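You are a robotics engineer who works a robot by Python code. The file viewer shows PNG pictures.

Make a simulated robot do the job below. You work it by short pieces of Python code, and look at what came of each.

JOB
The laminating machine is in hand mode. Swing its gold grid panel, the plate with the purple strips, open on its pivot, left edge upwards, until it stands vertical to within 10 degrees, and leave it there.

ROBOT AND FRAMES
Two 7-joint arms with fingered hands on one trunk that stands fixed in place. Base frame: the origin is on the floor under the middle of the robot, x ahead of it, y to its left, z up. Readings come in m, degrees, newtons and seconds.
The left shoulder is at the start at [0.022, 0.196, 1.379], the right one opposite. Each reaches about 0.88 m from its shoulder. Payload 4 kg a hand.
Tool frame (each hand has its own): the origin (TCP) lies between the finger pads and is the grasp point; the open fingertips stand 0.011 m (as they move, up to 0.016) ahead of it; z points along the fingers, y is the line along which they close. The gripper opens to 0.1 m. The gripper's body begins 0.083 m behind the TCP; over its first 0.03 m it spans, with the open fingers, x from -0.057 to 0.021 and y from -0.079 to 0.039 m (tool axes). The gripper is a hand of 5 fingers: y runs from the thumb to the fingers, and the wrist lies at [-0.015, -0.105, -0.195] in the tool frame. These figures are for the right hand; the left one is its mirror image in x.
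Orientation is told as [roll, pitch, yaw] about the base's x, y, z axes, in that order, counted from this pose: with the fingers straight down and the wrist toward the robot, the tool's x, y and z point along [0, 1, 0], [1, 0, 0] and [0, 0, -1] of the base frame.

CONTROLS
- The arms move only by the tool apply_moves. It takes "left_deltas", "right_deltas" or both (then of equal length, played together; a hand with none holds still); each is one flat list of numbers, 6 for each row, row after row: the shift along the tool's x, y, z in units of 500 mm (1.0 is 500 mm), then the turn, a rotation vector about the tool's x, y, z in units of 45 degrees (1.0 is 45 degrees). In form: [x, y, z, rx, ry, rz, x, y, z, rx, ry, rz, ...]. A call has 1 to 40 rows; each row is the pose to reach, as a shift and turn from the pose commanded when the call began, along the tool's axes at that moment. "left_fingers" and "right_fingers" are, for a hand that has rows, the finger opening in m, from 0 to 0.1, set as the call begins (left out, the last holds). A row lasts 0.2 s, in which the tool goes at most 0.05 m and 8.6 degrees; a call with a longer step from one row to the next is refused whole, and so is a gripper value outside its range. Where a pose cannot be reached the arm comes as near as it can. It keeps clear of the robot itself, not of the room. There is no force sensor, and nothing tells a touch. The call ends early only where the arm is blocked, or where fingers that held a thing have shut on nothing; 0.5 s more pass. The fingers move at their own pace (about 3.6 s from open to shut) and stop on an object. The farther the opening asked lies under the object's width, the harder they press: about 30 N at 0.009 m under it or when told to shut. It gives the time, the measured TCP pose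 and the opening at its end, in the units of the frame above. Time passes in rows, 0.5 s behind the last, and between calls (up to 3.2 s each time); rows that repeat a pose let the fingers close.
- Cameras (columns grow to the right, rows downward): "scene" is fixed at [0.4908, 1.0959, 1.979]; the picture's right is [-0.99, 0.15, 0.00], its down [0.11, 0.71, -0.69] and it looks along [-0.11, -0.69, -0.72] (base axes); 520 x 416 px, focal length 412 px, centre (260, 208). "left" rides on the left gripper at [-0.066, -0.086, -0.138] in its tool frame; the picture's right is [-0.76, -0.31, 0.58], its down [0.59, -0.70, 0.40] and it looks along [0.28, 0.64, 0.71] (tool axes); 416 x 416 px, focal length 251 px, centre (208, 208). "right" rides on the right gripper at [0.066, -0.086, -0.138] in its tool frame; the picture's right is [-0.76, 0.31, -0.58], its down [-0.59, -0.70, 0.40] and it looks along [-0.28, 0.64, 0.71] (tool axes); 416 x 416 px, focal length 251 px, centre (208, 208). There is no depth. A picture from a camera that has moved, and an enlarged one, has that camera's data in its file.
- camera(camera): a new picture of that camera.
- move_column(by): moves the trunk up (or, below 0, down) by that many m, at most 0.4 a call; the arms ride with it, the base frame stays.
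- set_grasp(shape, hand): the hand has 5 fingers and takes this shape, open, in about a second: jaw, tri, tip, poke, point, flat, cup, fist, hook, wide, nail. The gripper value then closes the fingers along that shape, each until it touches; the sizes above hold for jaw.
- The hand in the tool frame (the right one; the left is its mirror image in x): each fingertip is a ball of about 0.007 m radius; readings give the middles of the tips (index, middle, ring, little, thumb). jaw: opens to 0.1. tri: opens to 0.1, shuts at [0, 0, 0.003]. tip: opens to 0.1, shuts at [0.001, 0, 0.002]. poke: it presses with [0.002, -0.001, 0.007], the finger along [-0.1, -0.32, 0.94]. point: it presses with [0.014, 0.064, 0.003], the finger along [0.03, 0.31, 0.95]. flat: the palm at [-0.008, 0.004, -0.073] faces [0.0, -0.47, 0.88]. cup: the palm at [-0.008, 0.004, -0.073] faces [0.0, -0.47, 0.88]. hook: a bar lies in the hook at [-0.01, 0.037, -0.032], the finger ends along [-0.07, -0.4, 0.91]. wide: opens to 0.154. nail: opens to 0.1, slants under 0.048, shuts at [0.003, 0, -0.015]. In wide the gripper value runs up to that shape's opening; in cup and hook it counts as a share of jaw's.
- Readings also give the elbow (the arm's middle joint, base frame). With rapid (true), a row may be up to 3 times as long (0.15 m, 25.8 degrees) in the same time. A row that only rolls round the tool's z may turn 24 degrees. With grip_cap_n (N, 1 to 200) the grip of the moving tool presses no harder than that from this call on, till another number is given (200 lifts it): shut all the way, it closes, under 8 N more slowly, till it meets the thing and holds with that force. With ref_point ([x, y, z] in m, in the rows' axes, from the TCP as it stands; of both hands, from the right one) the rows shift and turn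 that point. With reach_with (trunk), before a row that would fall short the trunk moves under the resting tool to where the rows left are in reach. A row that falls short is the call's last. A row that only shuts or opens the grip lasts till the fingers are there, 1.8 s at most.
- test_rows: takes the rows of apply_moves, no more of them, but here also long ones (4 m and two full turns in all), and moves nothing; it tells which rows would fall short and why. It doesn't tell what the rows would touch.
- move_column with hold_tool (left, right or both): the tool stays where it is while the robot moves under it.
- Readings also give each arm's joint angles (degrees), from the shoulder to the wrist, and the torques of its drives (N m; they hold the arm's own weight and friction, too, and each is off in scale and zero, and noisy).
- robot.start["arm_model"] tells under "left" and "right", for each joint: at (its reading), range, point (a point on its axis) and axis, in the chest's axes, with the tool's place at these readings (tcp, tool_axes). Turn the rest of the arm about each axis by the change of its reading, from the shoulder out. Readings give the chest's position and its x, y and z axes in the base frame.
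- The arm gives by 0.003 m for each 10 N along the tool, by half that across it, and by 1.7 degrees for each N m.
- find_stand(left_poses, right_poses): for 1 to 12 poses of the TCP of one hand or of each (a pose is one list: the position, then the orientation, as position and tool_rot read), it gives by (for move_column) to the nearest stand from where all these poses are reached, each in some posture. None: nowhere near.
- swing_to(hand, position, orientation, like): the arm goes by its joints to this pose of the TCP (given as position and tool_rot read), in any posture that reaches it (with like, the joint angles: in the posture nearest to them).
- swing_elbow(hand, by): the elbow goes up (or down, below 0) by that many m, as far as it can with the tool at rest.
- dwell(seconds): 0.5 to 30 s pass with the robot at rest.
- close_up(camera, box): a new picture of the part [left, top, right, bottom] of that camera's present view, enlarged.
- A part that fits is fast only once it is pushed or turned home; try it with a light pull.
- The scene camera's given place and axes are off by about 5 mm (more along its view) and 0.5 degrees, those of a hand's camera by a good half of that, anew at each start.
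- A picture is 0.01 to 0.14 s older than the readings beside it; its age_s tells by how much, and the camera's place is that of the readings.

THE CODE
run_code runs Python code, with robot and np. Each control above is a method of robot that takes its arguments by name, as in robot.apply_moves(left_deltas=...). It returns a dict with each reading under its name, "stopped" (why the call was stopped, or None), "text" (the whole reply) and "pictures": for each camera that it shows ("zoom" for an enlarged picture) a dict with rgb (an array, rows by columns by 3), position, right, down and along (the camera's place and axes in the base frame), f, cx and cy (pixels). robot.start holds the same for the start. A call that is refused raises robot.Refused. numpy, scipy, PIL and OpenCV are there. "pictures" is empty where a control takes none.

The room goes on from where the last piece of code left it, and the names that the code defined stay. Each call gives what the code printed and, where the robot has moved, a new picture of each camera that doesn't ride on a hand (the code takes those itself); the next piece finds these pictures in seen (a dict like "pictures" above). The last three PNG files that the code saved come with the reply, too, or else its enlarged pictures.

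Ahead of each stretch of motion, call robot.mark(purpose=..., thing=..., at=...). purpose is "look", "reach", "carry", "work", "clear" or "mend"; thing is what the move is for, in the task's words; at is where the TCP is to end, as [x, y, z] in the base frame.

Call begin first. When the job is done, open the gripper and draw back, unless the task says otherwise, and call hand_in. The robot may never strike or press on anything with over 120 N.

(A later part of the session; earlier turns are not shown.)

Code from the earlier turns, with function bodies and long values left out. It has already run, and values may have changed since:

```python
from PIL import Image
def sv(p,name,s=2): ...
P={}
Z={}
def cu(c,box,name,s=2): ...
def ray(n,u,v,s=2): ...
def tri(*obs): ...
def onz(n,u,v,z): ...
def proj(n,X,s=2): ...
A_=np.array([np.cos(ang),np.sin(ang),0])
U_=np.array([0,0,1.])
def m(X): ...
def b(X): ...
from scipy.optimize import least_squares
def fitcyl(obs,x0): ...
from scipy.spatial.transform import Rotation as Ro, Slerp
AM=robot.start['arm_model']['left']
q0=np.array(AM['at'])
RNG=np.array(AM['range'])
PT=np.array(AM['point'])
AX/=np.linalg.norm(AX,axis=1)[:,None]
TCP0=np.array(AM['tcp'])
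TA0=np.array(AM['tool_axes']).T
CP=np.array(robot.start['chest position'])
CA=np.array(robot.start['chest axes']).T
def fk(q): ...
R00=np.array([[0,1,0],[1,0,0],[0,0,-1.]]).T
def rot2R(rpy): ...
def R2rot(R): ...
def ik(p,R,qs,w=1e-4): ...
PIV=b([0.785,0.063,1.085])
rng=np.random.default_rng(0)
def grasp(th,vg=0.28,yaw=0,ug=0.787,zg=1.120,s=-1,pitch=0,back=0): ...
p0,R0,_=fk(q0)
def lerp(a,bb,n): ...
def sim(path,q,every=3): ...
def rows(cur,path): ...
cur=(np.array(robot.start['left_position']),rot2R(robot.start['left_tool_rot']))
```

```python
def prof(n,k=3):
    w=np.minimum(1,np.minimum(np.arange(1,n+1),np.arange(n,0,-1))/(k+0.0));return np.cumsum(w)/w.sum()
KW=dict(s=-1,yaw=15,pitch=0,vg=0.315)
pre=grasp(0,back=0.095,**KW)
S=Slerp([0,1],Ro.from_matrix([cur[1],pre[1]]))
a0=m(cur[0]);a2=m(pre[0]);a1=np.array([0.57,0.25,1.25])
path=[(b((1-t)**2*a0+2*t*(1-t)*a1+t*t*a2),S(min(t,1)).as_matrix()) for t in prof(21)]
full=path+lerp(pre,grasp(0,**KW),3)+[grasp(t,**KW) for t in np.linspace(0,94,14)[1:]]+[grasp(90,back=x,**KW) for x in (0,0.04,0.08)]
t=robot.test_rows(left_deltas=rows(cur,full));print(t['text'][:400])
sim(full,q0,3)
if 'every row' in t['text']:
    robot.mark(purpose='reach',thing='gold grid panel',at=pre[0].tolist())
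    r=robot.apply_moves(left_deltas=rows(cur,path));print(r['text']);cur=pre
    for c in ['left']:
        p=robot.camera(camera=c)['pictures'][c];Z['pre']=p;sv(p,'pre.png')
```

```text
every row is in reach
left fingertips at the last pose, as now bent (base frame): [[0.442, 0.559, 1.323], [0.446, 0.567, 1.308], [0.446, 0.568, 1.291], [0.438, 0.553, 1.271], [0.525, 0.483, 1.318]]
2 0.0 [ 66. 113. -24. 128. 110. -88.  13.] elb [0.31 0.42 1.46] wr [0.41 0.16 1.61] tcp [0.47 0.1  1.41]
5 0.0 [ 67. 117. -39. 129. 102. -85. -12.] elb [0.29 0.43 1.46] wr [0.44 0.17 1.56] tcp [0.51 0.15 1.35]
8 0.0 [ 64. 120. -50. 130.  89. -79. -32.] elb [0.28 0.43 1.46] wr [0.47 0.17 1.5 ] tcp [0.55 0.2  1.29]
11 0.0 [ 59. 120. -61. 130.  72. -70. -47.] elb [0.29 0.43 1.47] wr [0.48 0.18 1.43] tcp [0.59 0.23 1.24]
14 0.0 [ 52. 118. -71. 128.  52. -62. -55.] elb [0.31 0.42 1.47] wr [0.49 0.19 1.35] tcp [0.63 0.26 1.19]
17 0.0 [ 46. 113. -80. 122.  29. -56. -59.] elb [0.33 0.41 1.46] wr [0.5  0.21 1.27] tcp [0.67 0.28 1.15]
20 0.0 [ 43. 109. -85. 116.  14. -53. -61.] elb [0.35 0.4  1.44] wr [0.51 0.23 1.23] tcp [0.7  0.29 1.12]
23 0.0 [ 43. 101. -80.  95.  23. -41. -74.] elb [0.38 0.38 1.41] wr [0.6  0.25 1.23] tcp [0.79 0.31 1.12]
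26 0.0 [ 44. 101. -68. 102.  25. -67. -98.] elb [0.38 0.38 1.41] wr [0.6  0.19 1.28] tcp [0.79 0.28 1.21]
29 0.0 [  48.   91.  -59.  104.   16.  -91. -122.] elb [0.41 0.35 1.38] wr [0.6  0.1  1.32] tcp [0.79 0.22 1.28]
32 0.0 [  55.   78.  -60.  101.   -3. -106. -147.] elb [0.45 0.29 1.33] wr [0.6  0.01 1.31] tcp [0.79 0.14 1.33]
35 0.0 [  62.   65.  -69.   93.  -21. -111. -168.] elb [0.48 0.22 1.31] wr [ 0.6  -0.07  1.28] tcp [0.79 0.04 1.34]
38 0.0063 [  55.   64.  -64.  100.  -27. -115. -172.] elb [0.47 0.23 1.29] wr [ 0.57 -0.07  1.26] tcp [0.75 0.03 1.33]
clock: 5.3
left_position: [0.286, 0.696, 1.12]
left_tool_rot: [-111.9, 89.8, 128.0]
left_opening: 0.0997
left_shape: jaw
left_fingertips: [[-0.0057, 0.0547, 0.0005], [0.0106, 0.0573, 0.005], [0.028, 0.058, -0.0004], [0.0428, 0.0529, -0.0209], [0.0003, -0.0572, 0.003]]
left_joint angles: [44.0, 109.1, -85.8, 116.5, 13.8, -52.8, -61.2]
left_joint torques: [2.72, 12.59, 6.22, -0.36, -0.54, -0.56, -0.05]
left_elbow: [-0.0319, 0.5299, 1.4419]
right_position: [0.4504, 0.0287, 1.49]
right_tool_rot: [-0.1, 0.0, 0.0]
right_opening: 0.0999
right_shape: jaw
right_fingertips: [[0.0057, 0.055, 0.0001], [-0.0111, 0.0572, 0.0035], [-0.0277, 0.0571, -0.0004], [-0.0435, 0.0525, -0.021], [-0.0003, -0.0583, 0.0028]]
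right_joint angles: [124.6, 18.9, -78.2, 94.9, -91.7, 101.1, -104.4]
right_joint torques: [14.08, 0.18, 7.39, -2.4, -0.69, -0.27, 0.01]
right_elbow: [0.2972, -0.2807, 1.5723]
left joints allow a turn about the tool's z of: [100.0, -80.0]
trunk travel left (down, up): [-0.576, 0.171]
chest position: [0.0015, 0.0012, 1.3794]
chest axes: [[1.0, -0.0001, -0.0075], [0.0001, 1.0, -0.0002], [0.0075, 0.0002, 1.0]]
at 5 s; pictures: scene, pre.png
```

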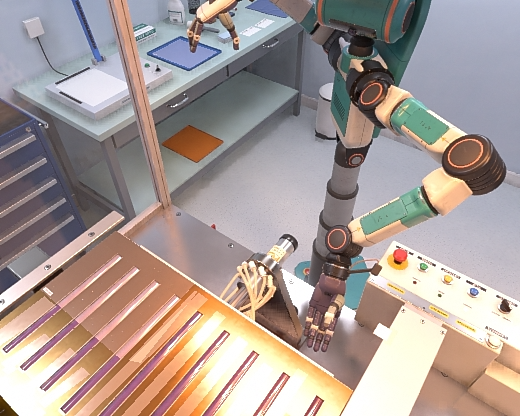

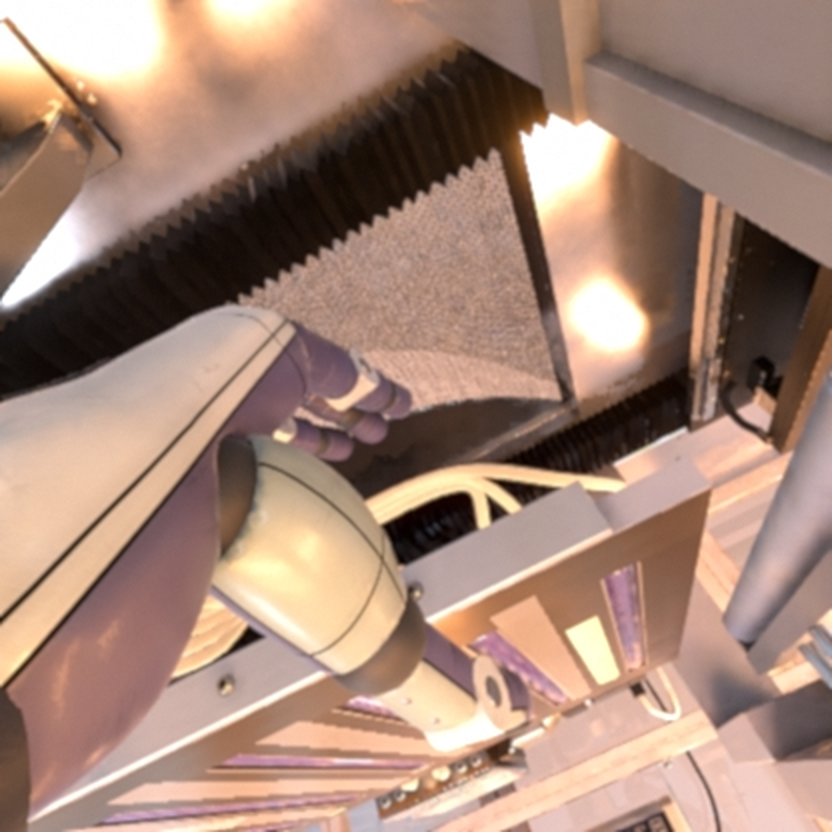

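```python
print(Z['pre']['position'],m(Z['pre']['position']))
for nm,X in dict(NL=[0.759,0.396,1.129],NLb=[0.759,0.396,1.111],barT=[0.753,0.351,1.128],barB=[0.753,0.351,1.100],FL=[1.183,0.396,1.129]).items(): print(nm,proj('pre',b(X)))
X,e=tri(('pre',711,489),('s4',581,555));print(m(X),e)
X,e=tri(('pre',578,481),('l5',586,628));print(m(X),e)
# hose candidates
for o1 in [('l5',770,210),('l5',725,310),('l5',665,410)]:
    best=min(((tri(o1,('pre',u,v)),u,v) for u,v in [(370,507),(385,497),(400,489),(420,481),(440,475),(460,471),(480,470),(500,472),(530,476),(560,480),(590,484),(620,487)]),key=lambda s:s[0][1].sum())
    print(o1,m(best[0][0]),best[0][1],best[1:])
cu('left',[170,200,370,400],'p1')
cu('scene',[270,220,430,348],'p2')
cu('left',[280,170,416,306],'p3')
```

```text
[0.16   0.6094 1.2066] [0.544  0.3178 1.2066]
NL [713.203  474.7655]
NLb [684.6588 442.6553]
barT [611.2581 516.3917]
barB [576.2789 464.5455]
FL [677.2951 654.1801]
[0.7622 0.3938 1.1327] [0.0012 0.0012]
[0.7451 0.3461 1.1108] [0.0005 0.0005]
('l5', 770, 210) [0.7775 0.2672 1.0539] [0.002 0.002] (400, 489)
('l5', 725, 310) [0.7879 0.2986 1.051 ] [0.0022 0.0022] (460, 471)
('l5', 665, 410) [0.7807 0.3188 1.0684] [0.0013 0.0013] (500, 472)
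p1 (416, 416, 3) {'position': array([0.16  , 0.6094, 1.2066]), 'right': array([-0.3653,  0.8777,  0.3101]), 'down': array([0.7109, 0.048 , 0.7016]), 'along': array([ 0.6009,  0.4767, -0.6416]), 'f': 521.3, 'cx': 79.0, 'cy': 16.6, 'age_s': 0.089}
p2 (416, 520, 3) {'position': array([0.4908, 1.0959, 1.979 ]), 'right': array([-0.9882,  0.1534,  0.    ]), 'down': array([ 0.1103,  0.7106, -0.6949]), 'along': array([-0.1066, -0.6866, -0.7191]), 'f': 1340.4, 'cx': -32.5, 'cy': -39.0, 'age_s': 0.074}
p3 (416, 416, 3) {'position': array([0.16  , 0.6094, 1.2066]), 'right': array([-0.3653,  0.8777,  0.3101]), 'down': array([0.7109, 0.048 , 0.7016]), 'along': array([ 0.6009,  0.4767, -0.6416]), 'f': 766.6, 'cx': -220.2, 'cy': 116.2, 'age_s': 0.089}
at 5 s; pictures: p1.png, p2.png, p3.png
```

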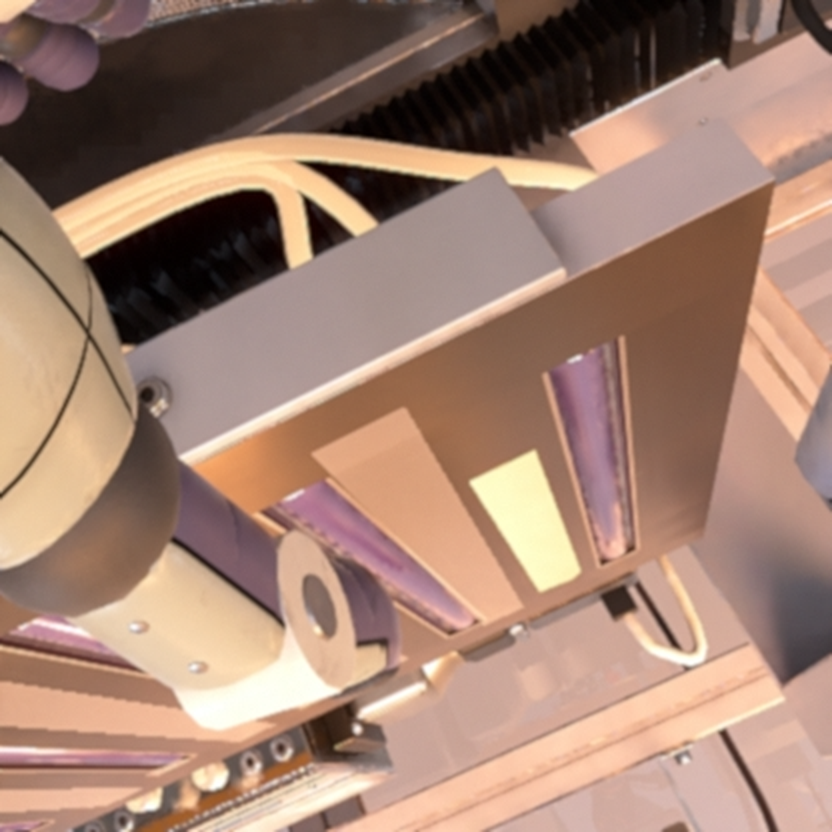

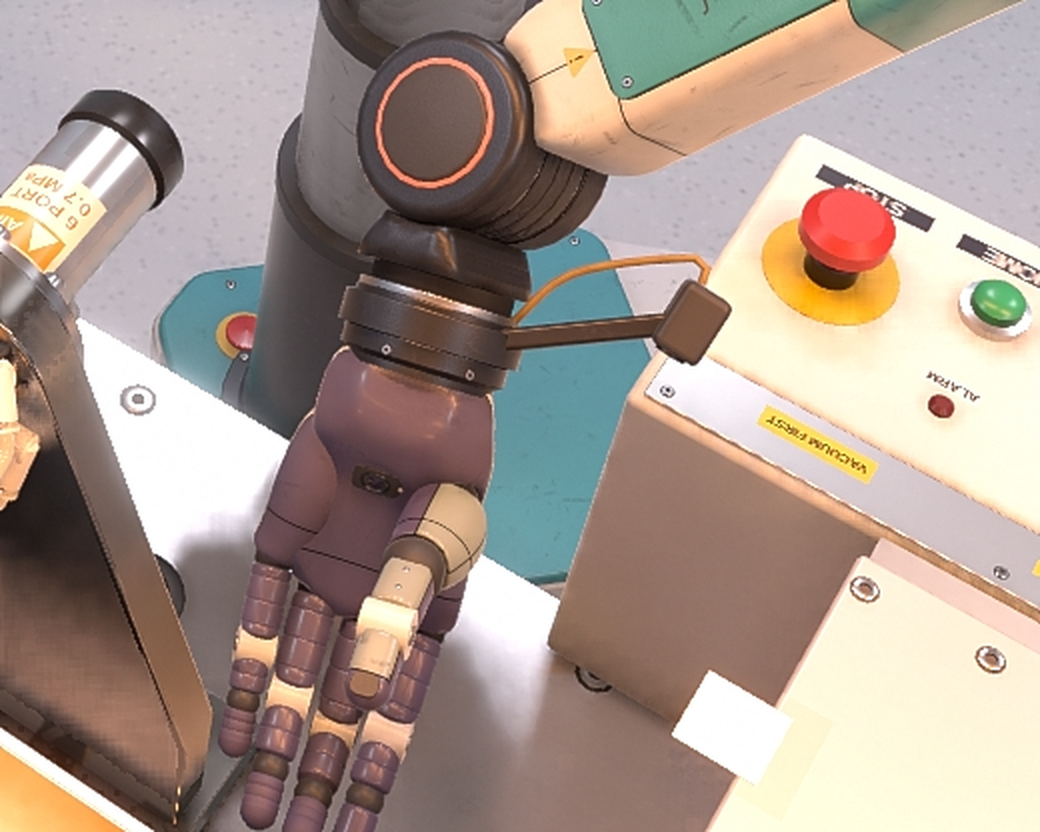

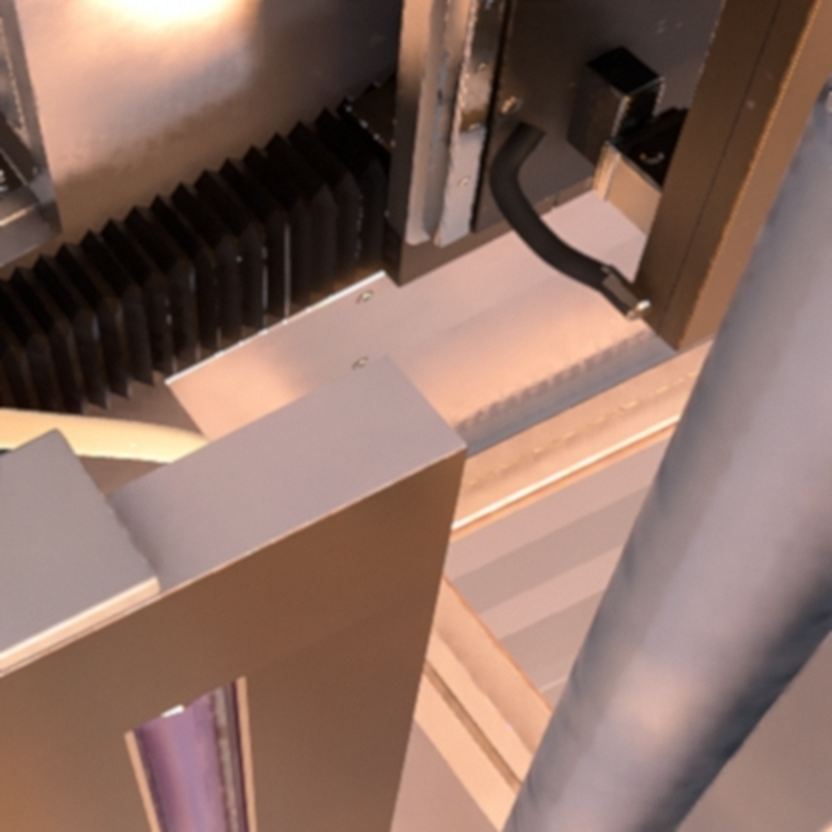

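```python
OBS={
'NR':[('s1',607,211),('l1',487,216),('r1',273,521)],
'rs1':[('s1',475,229),('l1',502,152),('r1',409,532)],
'rs2':[('s1',247,401),('l1',328,184),('r1',361,333)],
'rs3':[('s1',5,583),('l1',196,209),('r1',320,167)],
'rc':[('s1',593,107),('l1',664,94),('r1',488,690)],
'label':[('s1',249,527),('l1',195,282),('r1',156,156)],
'd1':[('s1',928,125),('left',789,283),('r2',543,492)],
'd2':[('s2',264,184),('left',766,444),('r2',63,619)],
'd3':[('s2',578,371),('left',737,639)],
'NL':[('s4',581,555),('p3',467,447)],
'barT':[('s4',371,385),('l5',500,643),('p3',158,580)],
'barB':[('l5',586,628),('p3',56,429)],
'slotLa':[('s4',275,668),('l5',345,565),('p3',246,677)],
'slotLb':[('s4',173,594),('l5',381,471),('p3',125,733)],
'screw':[('l5',692,231),('p1',152,395)],
'air':[('s6',570,275),('l6',149,277)],
'aircorner':[('s6',676,257),('l6',354,415)],
'aircorner2':[('s6',562,194),('l6',404,198)],
}
def camid(n):
    p=Z[n]['position']
    return 0 if np.allclose(p,P['scene']['position'],atol=1e-3) else (2 if np.allclose(p,P['right']['position'],atol=1e-2) else 1)
def adj(n,c):
    p=Z[n];Rc=np.array([p['right'],p['down'],p['along']]).T;k=camid(n)
    return p['position']+Rc@c[6*k:6*k+3],Rc@Ro.from_rotvec(c[6*k+3:6*k+6]).as_matrix()
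def proj2(n,X,c):
    p=Z[n];o,R=adj(n,c);d=R.T@(X-o);return 2*np.array([p['cx']+p['f']*d[0]/d[2],p['cy']+p['f']*d[1]/d[2]])
keys=list(OBS);sig=np.r_[[.005,.005,.008],[np.radians(.5)]*3,[.003]*3,[np.radians(.3)]*3,[.003]*3,[np.radians(.3)]*3]
def f(x):
    c=x[:18];out=list(c/sig)
    for i,k in enumerate(keys):
        for n,u,v in OBS[k]: out+=list((proj2(n,x[18+3*i:21+3*i],c)-[u,v])/1.5)
    return np.array(out)
s=least_squares(f,np.r_[np.zeros(18),np.concatenate([tri(*OBS[k])[0] for k in keys])],x_scale=0.003)
C=s.x[:18];print(C/sig,np.sqrt(np.mean(s.fun[18:]**2)))
for i,k in enumerate(keys): print(k,m(s.x[18+3*i:21+3*i]))
def ray(n,u,v,s=2):
    p=Z[n];o,R=adj(n,C);d=R@np.array([(u/s-p['cx'])/p['f'],(v/s-p['cy'])/p['f'],1]);return o,d/np.linalg.norm(d)
print(fitcyl([('s6',605,143),('s6',495,267),('s6',738,258),('s6',640,372),('l6',400,173),('l6',590,226),('l6',350,446),('l6',520,505)],[0.06,1.08,0.025])[0])
print(fitcyl([('s6',240,600),('s6',125,735),('s6',315,695),('s6',235,790),('l7',220,272),('l7',310,298),('l7',190,400),('l7',350,452)],[0.06,1.08,0.015])[0])
hp=np.array([(70,225),(130,185),(200,157),(270,146),(350,150),(430,161),(510,172),(585,178)])
hp=np.array([hp[i]+(hp[i+1]-hp[i])*t for i in range(len(hp)-1) for t in np.linspace(0,1,8)])
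for o1 in [('l5',778,210),('l5',725,310),('l5',665,410)]:
    best=min(((tri(o1,('p1',u,v)),u,v) for u,v in hp),key=lambda s:s[0][1].sum())
    print(o1,m(best[0][0]),best[0][1],best[1:])
```

```text
[-0.1156 -0.0649 -0.6565 -0.2278 -0.0533  0.0664 -0.7099 -1.153  -0.9477  0.5152  0.358   0.4784 -0.5693 -0.2962  0.6771  0.6068  0.4282  0.2445] 0.33221518207715145
NR [ 0.7618 -0.3226  1.1293]
rs1 [ 0.7982 -0.3984  1.0958]
rs2 [ 0.9387 -0.3987  1.0956]
rs3 [ 1.0684 -0.3985  1.0958]
rc [ 0.6994 -0.4201  1.0942]
label [ 0.9878 -0.3038  1.1297]
d1 [ 0.4228 -0.4808  0.8016]
d2 [ 0.4227 -0.2172  0.8   ]
d3 [0.4231 0.0463 0.7997]
NL [0.7636 0.3966 1.1285]
barT [0.7585 0.3501 1.1278]
barB [0.7581 0.3499 1.101 ]
slotLa [0.8142 0.3613 1.1289]
slotLb [0.8138 0.3397 1.1286]
screw [0.7562 0.2596 1.1131]
air [0.5618 0.0676 1.1127]
aircorner [0.5259 0.0794 1.0929]
aircorner2 [0.5261 0.0395 1.0927]
[0.0592 1.0732 0.0257]
[0.0591 1.0735 0.0158]
('l5', 778, 210) [0.7972 0.2722 1.0352] [0.0005 0.0005] (np.float64(160.0), np.float64(173.0))
('l5', 725, 310) [0.7994 0.2991 1.0409] [0.0006 0.0006] (np.float64(250.0), np.float64(149.14285714285714))
('l5', 665, 410) [0.7928 0.3198 1.0577] [0.0007 0.0007] (np.float64(327.1428571428571), np.float64(148.85714285714286))
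at 5 s; pictures: none, as the robot has not moved
```

```python
PIV=b([0.785,0.0595,1.077])
KW=dict(s=-1,yaw=15,pitch=0,vg=0.32,ug=0.782,zg=1.119)
g=grasp(0,**KW)
path=[(cur[0]+(g[0]-cur[0])*t,g[1]) for t in prof(7,2)]
robot.mark(purpose='reach',thing='gold grid panel',at=g[0].tolist())
r=robot.apply_moves(left_deltas=rows(cur,path),left_fingers=0.06);cur=g
def st(r): print(r['stopped'],r['clock'],'pos',m(r['left_position']),'cmd',m(cur[0]),'open',r['left_opening'],'\n tips',r['left_fingertips'],'\n q',r['left_joint angles'],'tau',r['left_joint torques'],'elb',m(r['left_elbow']),'rot err',np.degrees(Ro.from_matrix(cur[1].T@rot2R(r['left_tool_rot'])).as_rotvec()))
st(r)
if r['stopped'] is None and np.linalg.norm(np.array(r['left_position'])-g[0])<0.003:
    r=robot.apply_moves(left_deltas=[0.]*6,left_fingers=0.0);st(r)
p=robot.camera(camera='left')['pictures']['left'];Z['g']=p;sv(p,'g.png')
cu('scene',[260,288,420,416],'g2')
```

```text
None 7.2 pos [0.7814 0.3206 1.1205] cmd [0.782 0.32  1.119] open 0.0611 
 tips [[-0.0059, 0.0363, 0.004], [0.0107, 0.0367, 0.0036], [0.0264, 0.0379, 0.0006], [0.0427, 0.0377, -0.0147], [0.0, -0.0377, 0.0029]] 
 q [44.5, 102.7, -81.6, 96.2, 22.7, -41.0, -73.2] tau [4.04, 14.11, 6.46, -0.8, -0.62, -0.46, 0.03] elb [0.3755 0.383  1.4145] rot err [ 0.1254 -0.      0.2726]
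None 11.1 pos [0.7834 0.3215 1.1202] cmd [0.782 0.32  1.119] open 0.0159 
 tips [[-0.0046, 0.018, 0.0034], [0.0108, 0.013, 0.0021], [0.027, 0.0129, 0.0002], [0.0434, 0.0262, -0.011], [0.0002, -0.0121, 0.0019]] 
 q [44.6, 102.4, -82.1, 96.4, 20.6, -41.7, -71.9] tau [5.38, 15.35, 8.42, -0.46, -0.59, -0.42, 0.21] elb [0.3775 0.385  1.414 ] rot err [1.0408 0.1    0.5973]
g2 (416, 520, 3) {'position': array([0.4908, 1.0959, 1.979 ]), 'right': array([-0.9882,  0.1534,  0.    ]), 'down': array([ 0.1103,  0.7106, -0.6949]), 'along': array([-0.1066, -0.6866, -0.7191]), 'f': 1340.4, 'cx': 0.0, 'cy': -260.0, 'age_s': 0.09}
at 11 s; pictures: scene, g.png, g2.png
```

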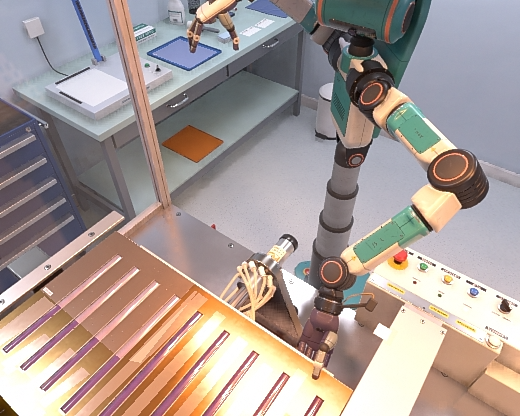

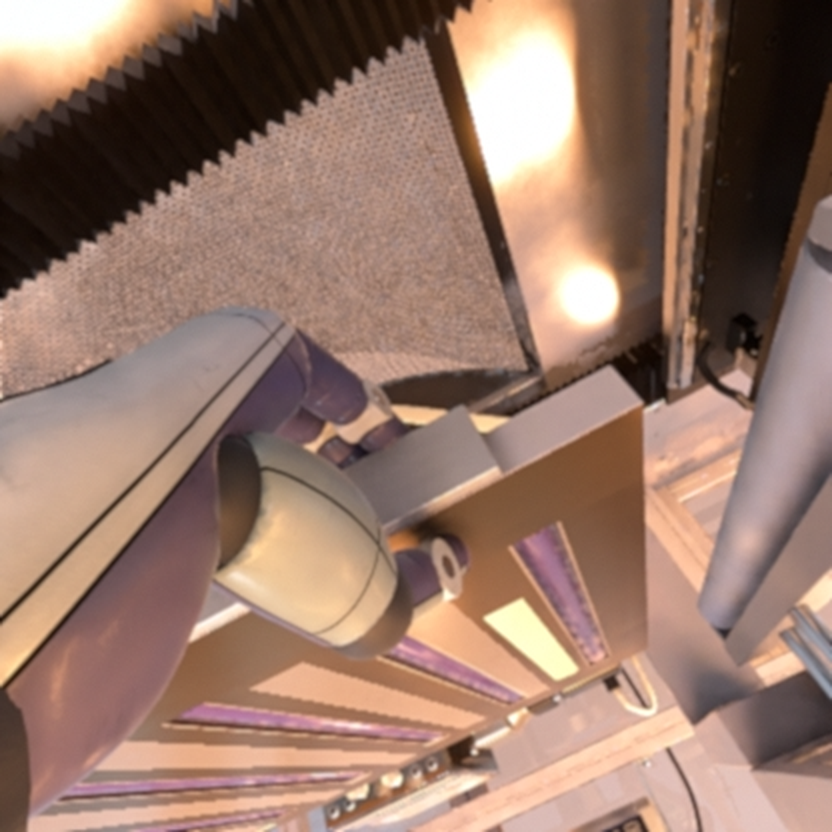

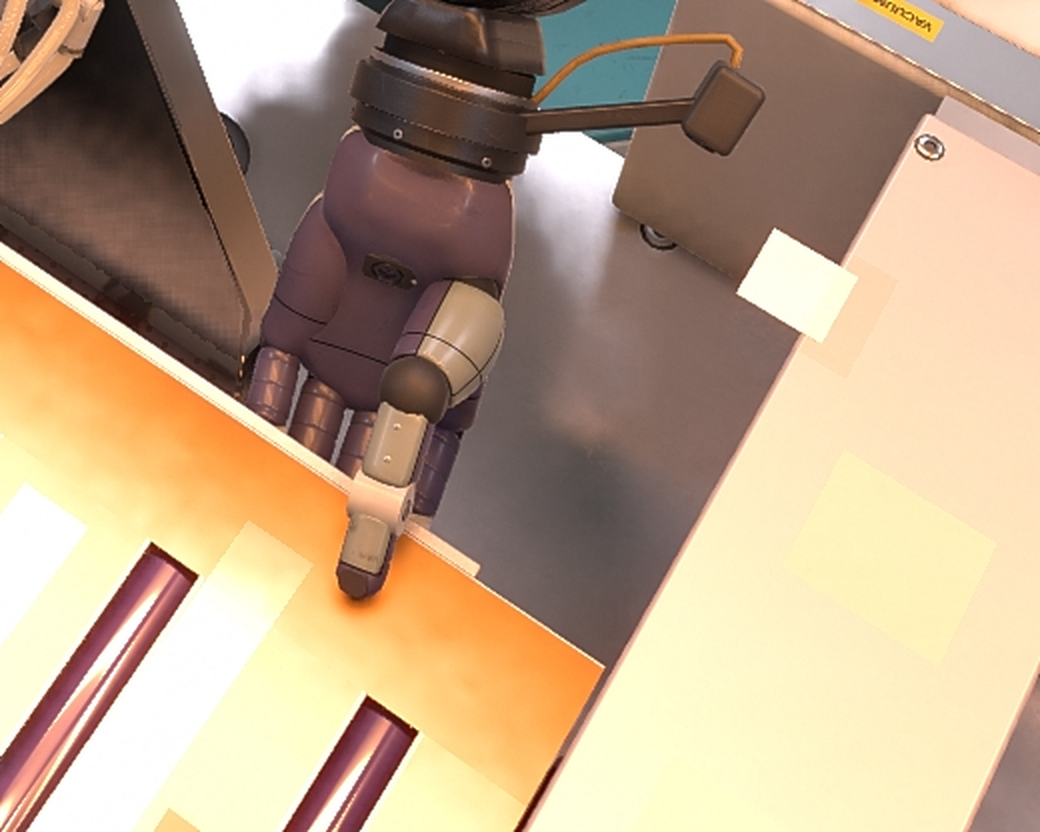

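```python
ths=[0.4,1.2,2.4,4,6,8.5,11.5,14.5,17.5,20.5,23.5,26.5,29,30]
path=[grasp(t,**KW) for t in ths]
robot.mark(purpose='work',thing='gold grid panel',at=path[-1][0].tolist())
r=robot.apply_moves(left_deltas=rows(cur,path));cur=path[-1];st(r)
p=robot.camera(camera='left')['pictures']['left'];Z['h']=p;sv(p,'h.png')
from PIL import ImageDraw
def rotp(X,th): return PIV+Ro.from_rotvec(A_*np.radians(th)).apply(b(X)-PIV)
def overlay(n,th):
    p=Z[n];im=Image.fromarray(p['rgb'].astype(np.uint8));im=im.resize((im.width*2,im.height*2),Image.LANCZOS);d=ImageDraw.Draw(im)
    for X in [[0.7618,-0.3226,1.1293],[0.7636,0.3966,1.1285],[0.7585,0.3501,1.1278],[0.8142,0.3613,1.1289],[0.9878,-0.3038,1.1297]]:
        u,v=proj2(n,rotp(X,th),C);d.ellipse([u-4,v-4,u+4,v+4],outline=(0,255,0))
    im.save(n+'.png')
Z['h2']=robot.camera(camera='scene')['pictures']['scene'];overlay('h2',30)
Z['h3']=robot.camera(camera='right')['pictures']['right'];overlay('h3',30)
```

```text
None 14.3 pos [0.783  0.2669 1.2428] cmd [0.782  0.2641 1.2436] open 0.0174 
 tips [[-0.0053, 0.0191, 0.003], [0.0119, 0.0143, 0.0041], [0.0273, 0.0141, 0.0001], [0.0434, 0.0269, -0.0107], [0.0, -0.0115, 0.0013]] 
 q [42.3, 99.8, -62.1, 105.4, 22.8, -76.1, -105.6] tau [9.26, 15.68, 12.41, 0.24, -2.35, -0.76, 0.15] elb [0.3886 0.3668 1.4087] rot err [0.6442 0.4634 0.4467]
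at 14 s; pictures: scene, h.png, h2.png, h3.png
```

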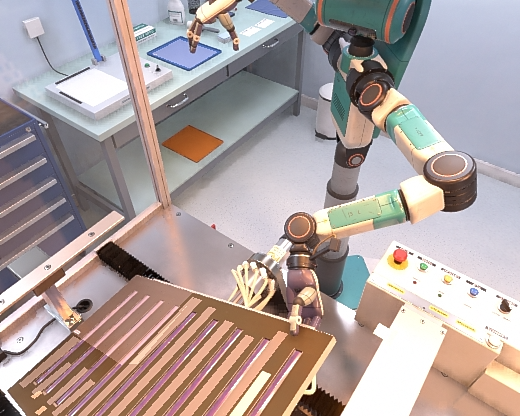

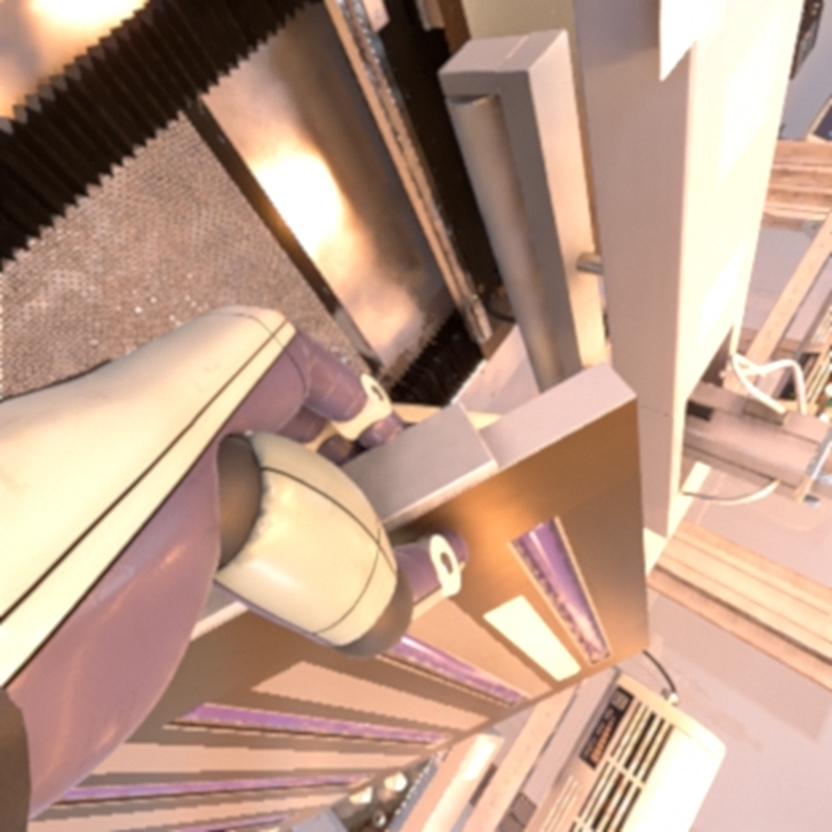

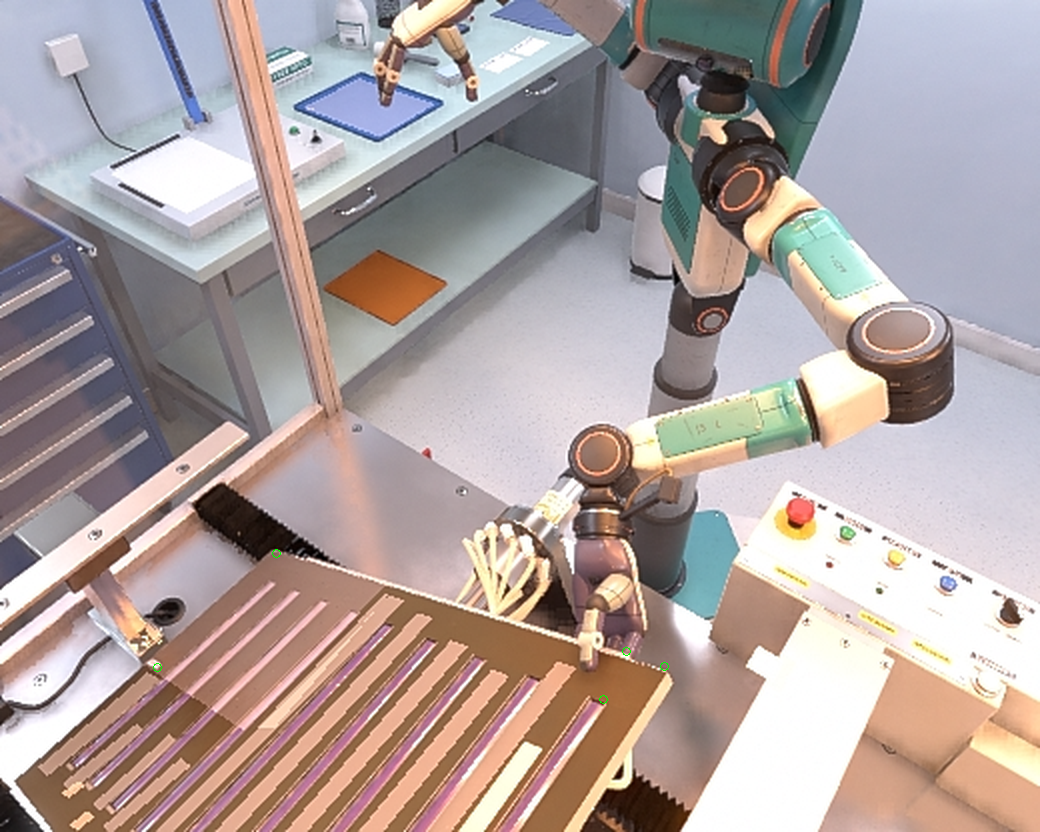

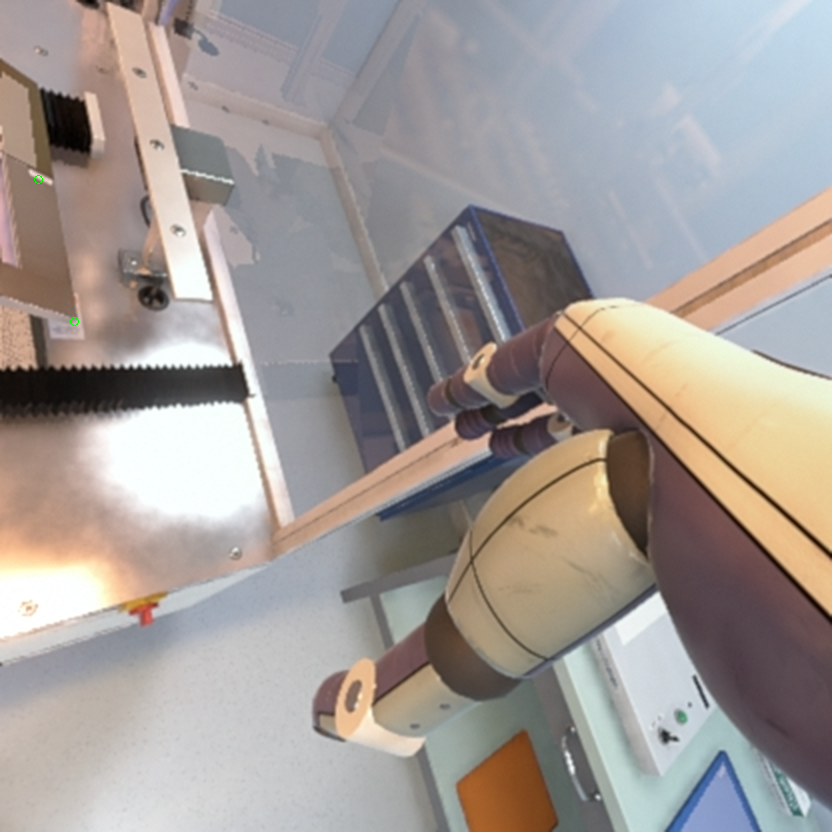

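```python
ths=30+60.3*prof(19,3)
path=[grasp(t,**KW) for t in ths]
t=robot.test_rows(left_deltas=rows(cur,path+[grasp(90.3,back=x,**KW) for x in (0.03,0.06,0.09)]));print(t['text'][:300])
if 'every row' in t['text']:
    robot.mark(purpose='work',thing='gold grid panel',at=path[-1][0].tolist())
    r=robot.apply_moves(left_deltas=rows(cur,path));cur=path[-1];st(r)
    p=robot.camera(camera='left')['pictures']['left'];Z['i']=p;sv(p,'i.png')
    Z['i2']=robot.camera(camera='scene')['pictures']['scene'];overlay('i2',90)
```

```text
every row is in reach
left fingertips at the last pose, as now bent (base frame): [[0.467, 0.517, 1.321], [0.475, 0.518, 1.305], [0.475, 0.518, 1.288], [0.461, 0.523, 1.271], [0.489, 0.495, 1.315]]
None 18.6 pos [0.7831 0.0221 1.3385] cmd [0.782  0.0161 1.3373] open 0.0158 
 tips [[-0.003, 0.0203, 0.0028], [0.0119, 0.0143, 0.0041], [0.028, 0.0121, 0.0003], [0.0434, 0.0269, -0.0107], [-0.0003, -0.0122, 0.0021]] 
 q [61.3, 62.5, -67.9, 93.2, -25.1, -111.0, -172.8] tau [18.41, 2.75, 8.8, 4.5, -2.48, 0.94, 0.19] elb [0.4776 0.2123 1.2976] rot err [0.6114 0.2952 0.3552]
at 19 s; pictures: scene, i.png, i2.png
```

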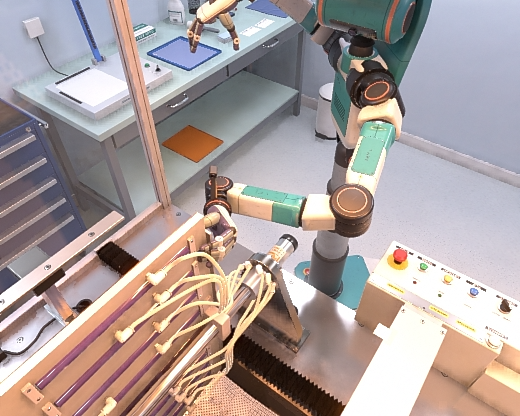

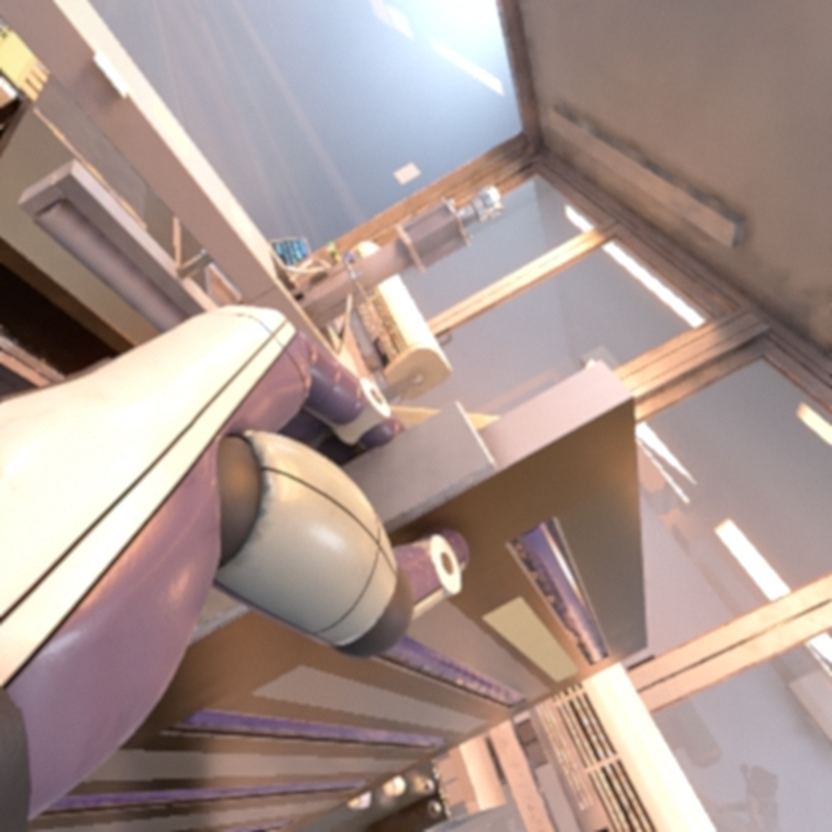

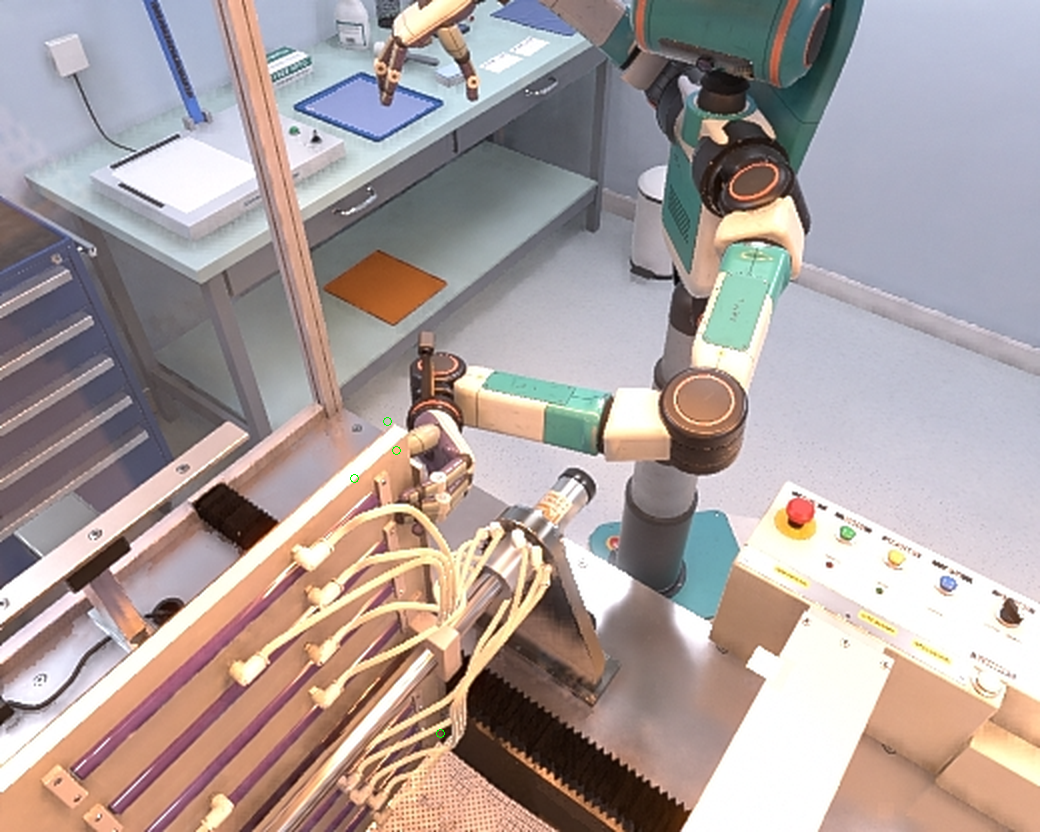

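```python
cu('scene',[160,185,260,265],'j0')
robot.mark(purpose='clear',thing='gold grid panel',at=cur[0].tolist())
r=robot.apply_moves(left_deltas=[0.]*6,left_fingers=0.06);st(r)
cu('scene',[160,185,260,265],'j1')
p=robot.camera(camera='left')['pictures']['left'];Z['j']=p;sv(p,'j.png')
```

```text
j0 (416, 520, 3) {'position': array([0.4908, 1.0959, 1.979 ]), 'right': array([-0.9882,  0.1534,  0.    ]), 'down': array([ 0.1103,  0.7106, -0.6949]), 'along': array([-0.1066, -0.6866, -0.7191]), 'f': 2144.6, 'cx': 520.0, 'cy': 119.6, 'age_s': 0.081}
None 21.1 pos [0.7814 0.0178 1.3376] cmd [0.782  0.0161 1.3373] open 0.0601 
 tips [[-0.0055, 0.0374, 0.0046], [0.0112, 0.0372, 0.0035], [0.0286, 0.037, 0.0003], [0.0423, 0.0383, -0.0141], [-0.0002, -0.0378, 0.0022]] 
 q [61.3, 61.6, -67.8, 92.3, -25.3, -111.6, -172.4] tau [14.02, 6.14, 7.18, 1.75, -0.97, -0.02, -0.03] elb [0.4794 0.2042 1.2964] rot err [-0.0258  0.1    -0.0966]
j1 (416, 520, 3) {'position': array([0.4908, 1.0959, 1.979 ]), 'right': array([-0.9882,  0.1534,  0.    ]), 'down': array([ 0.1103,  0.7106, -0.6949]), 'along': array([-0.1066, -0.6866, -0.7191]), 'f': 2144.6, 'cx': 520.0, 'cy': 119.6, 'age_s': 0.101}
at 21 s; pictures: scene, j0.png, j1.png, j.png
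```

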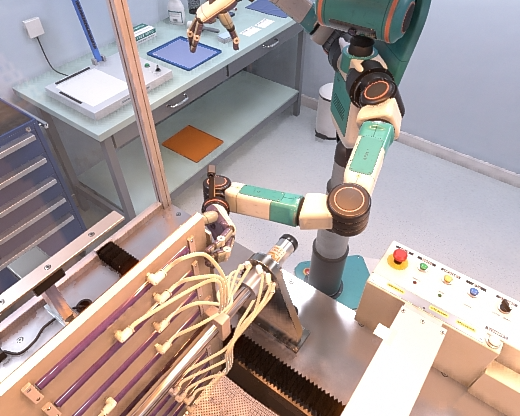

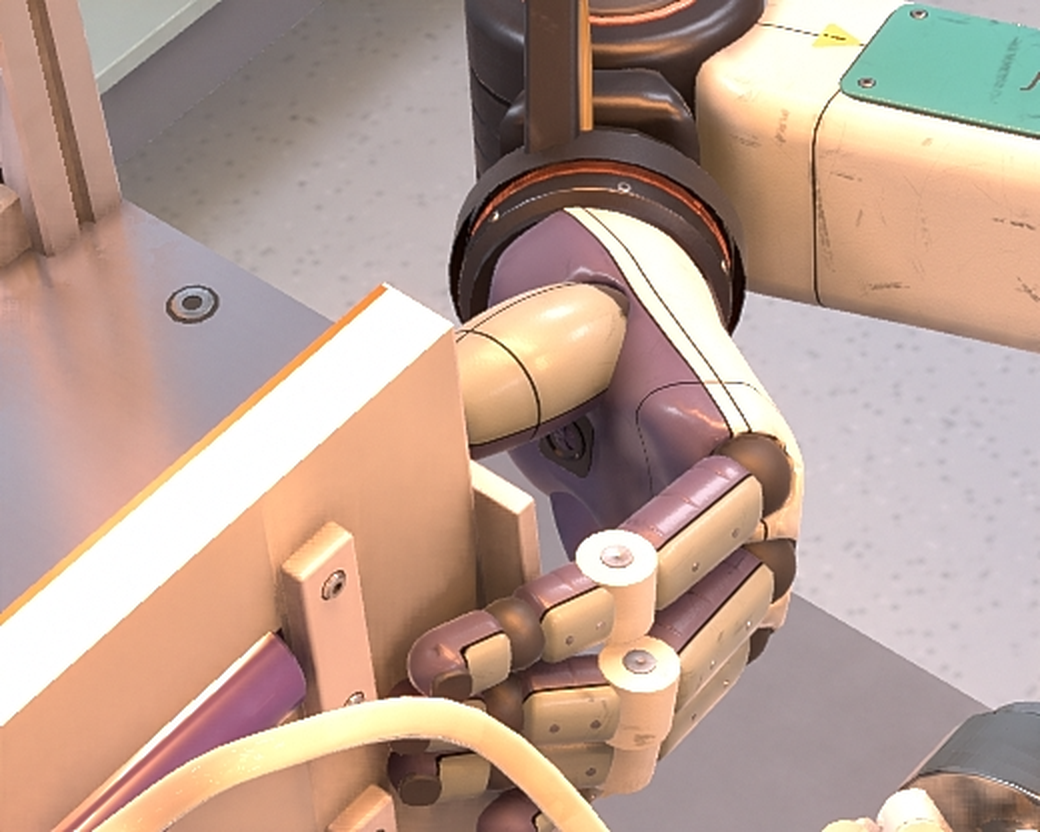

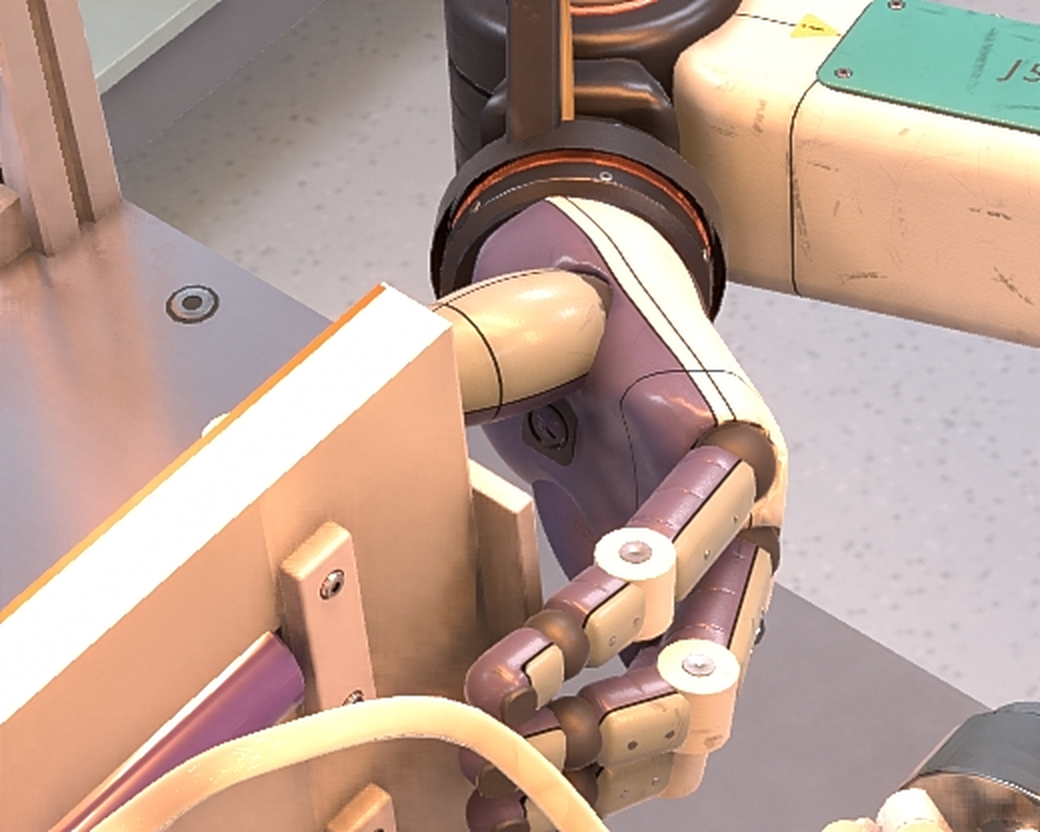

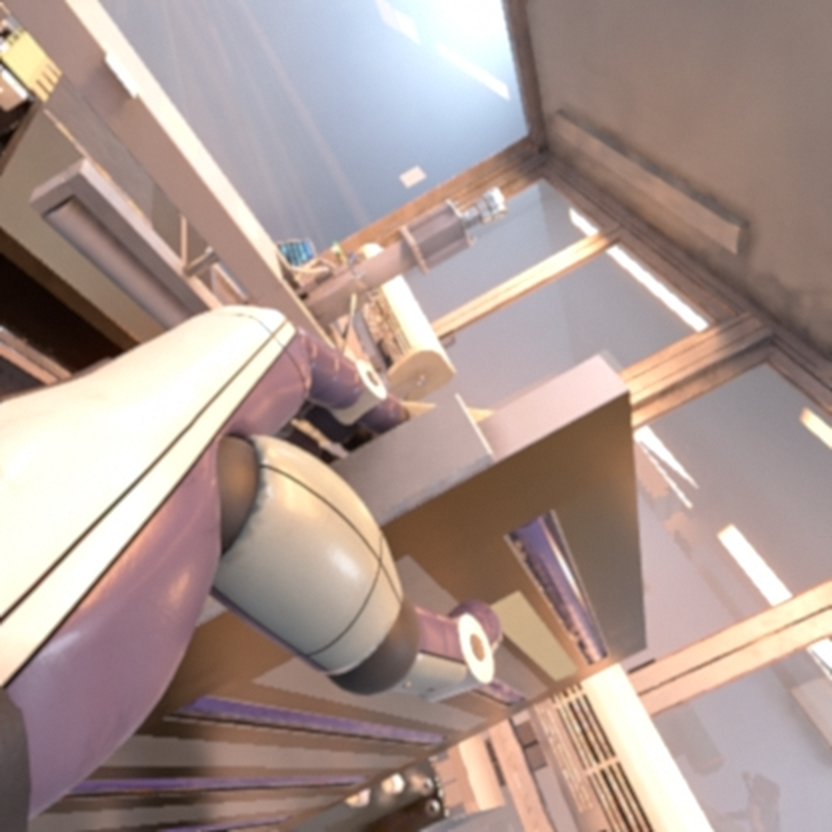

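```python
path=[]
for t_ in prof(11,3):
    d=0.18*t_; w=np.clip((d-0.03)/0.15,0,1)
    Q=Ro.from_rotvec(-A_*np.radians(25*w)).as_matrix()@Ro.from_rotvec(-U_*np.radians(18*t_)).as_matrix()
    path.append((cur[0]+b([-d,0.004*min(1,d/0.02)+0.05*w*w,0.02*w]),Q@cur[1]))
sim(path,np.array(r['left_joint angles']),2)
t=robot.test_rows(left_deltas=rows(cur,path));print(t['text'][:200])
if 'every row' in t['text']:
    robot.mark(purpose='clear',thing='gold grid panel',at=path[-1][0].tolist())
    r=robot.apply_moves(left_deltas=rows(cur,path));cur=path[-1];st(r)
    cu('scene',[160,185,260,265],'k1')
    for th in (80,86,88,89,90,92,100): print(th,proj2('k1',rotp([0.7636,0.3966,1.1285],th),C))
    cu('scene',[300,240,520,416],'k3')
    p=robot.camera(camera='left')['pictures']['left'];Z['k']=p;overlay('k',88.7)
```

```text
1 0.0 [  60.   64.  -69.   98.  -25. -113. -172.] elb [0.48 0.22 1.3 ] wr [ 0.57 -0.08  1.27] tcp [0.76 0.02 1.34]
3 0.0038 [  49.   66.  -56.  109.  -27. -115. -172.] elb [0.46 0.25 1.29] wr [ 0.53 -0.07  1.28] tcp [0.72 0.02 1.34]
5 0.0079 [  33.   66.  -38.  120.  -30. -115. -172.] elb [0.44 0.27 1.26] wr [ 0.49 -0.05  1.29] tcp [0.68 0.03 1.35]
7 0.0072 [  17.   64.  -21.  131.  -32. -115. -172.] elb [0.42 0.29 1.24] wr [ 0.44 -0.02  1.3 ] tcp [0.64 0.05 1.35]
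9 0.0031 [   6.   62.   -9.  140.  -34. -115. -172.] elb [0.4  0.3  1.22] wr [0.4  0.   1.31] tcp [0.61 0.07 1.36]
left hand would fall short: row 5, 6, 7, 8, 9 (row 5: joint 6, 7 at its end (1 is at the shoulder); short by 0.023 m and 4.0 degrees; another posture of the arm reaches the last pose; with reach_with
at 21 s; pictures: scene
```

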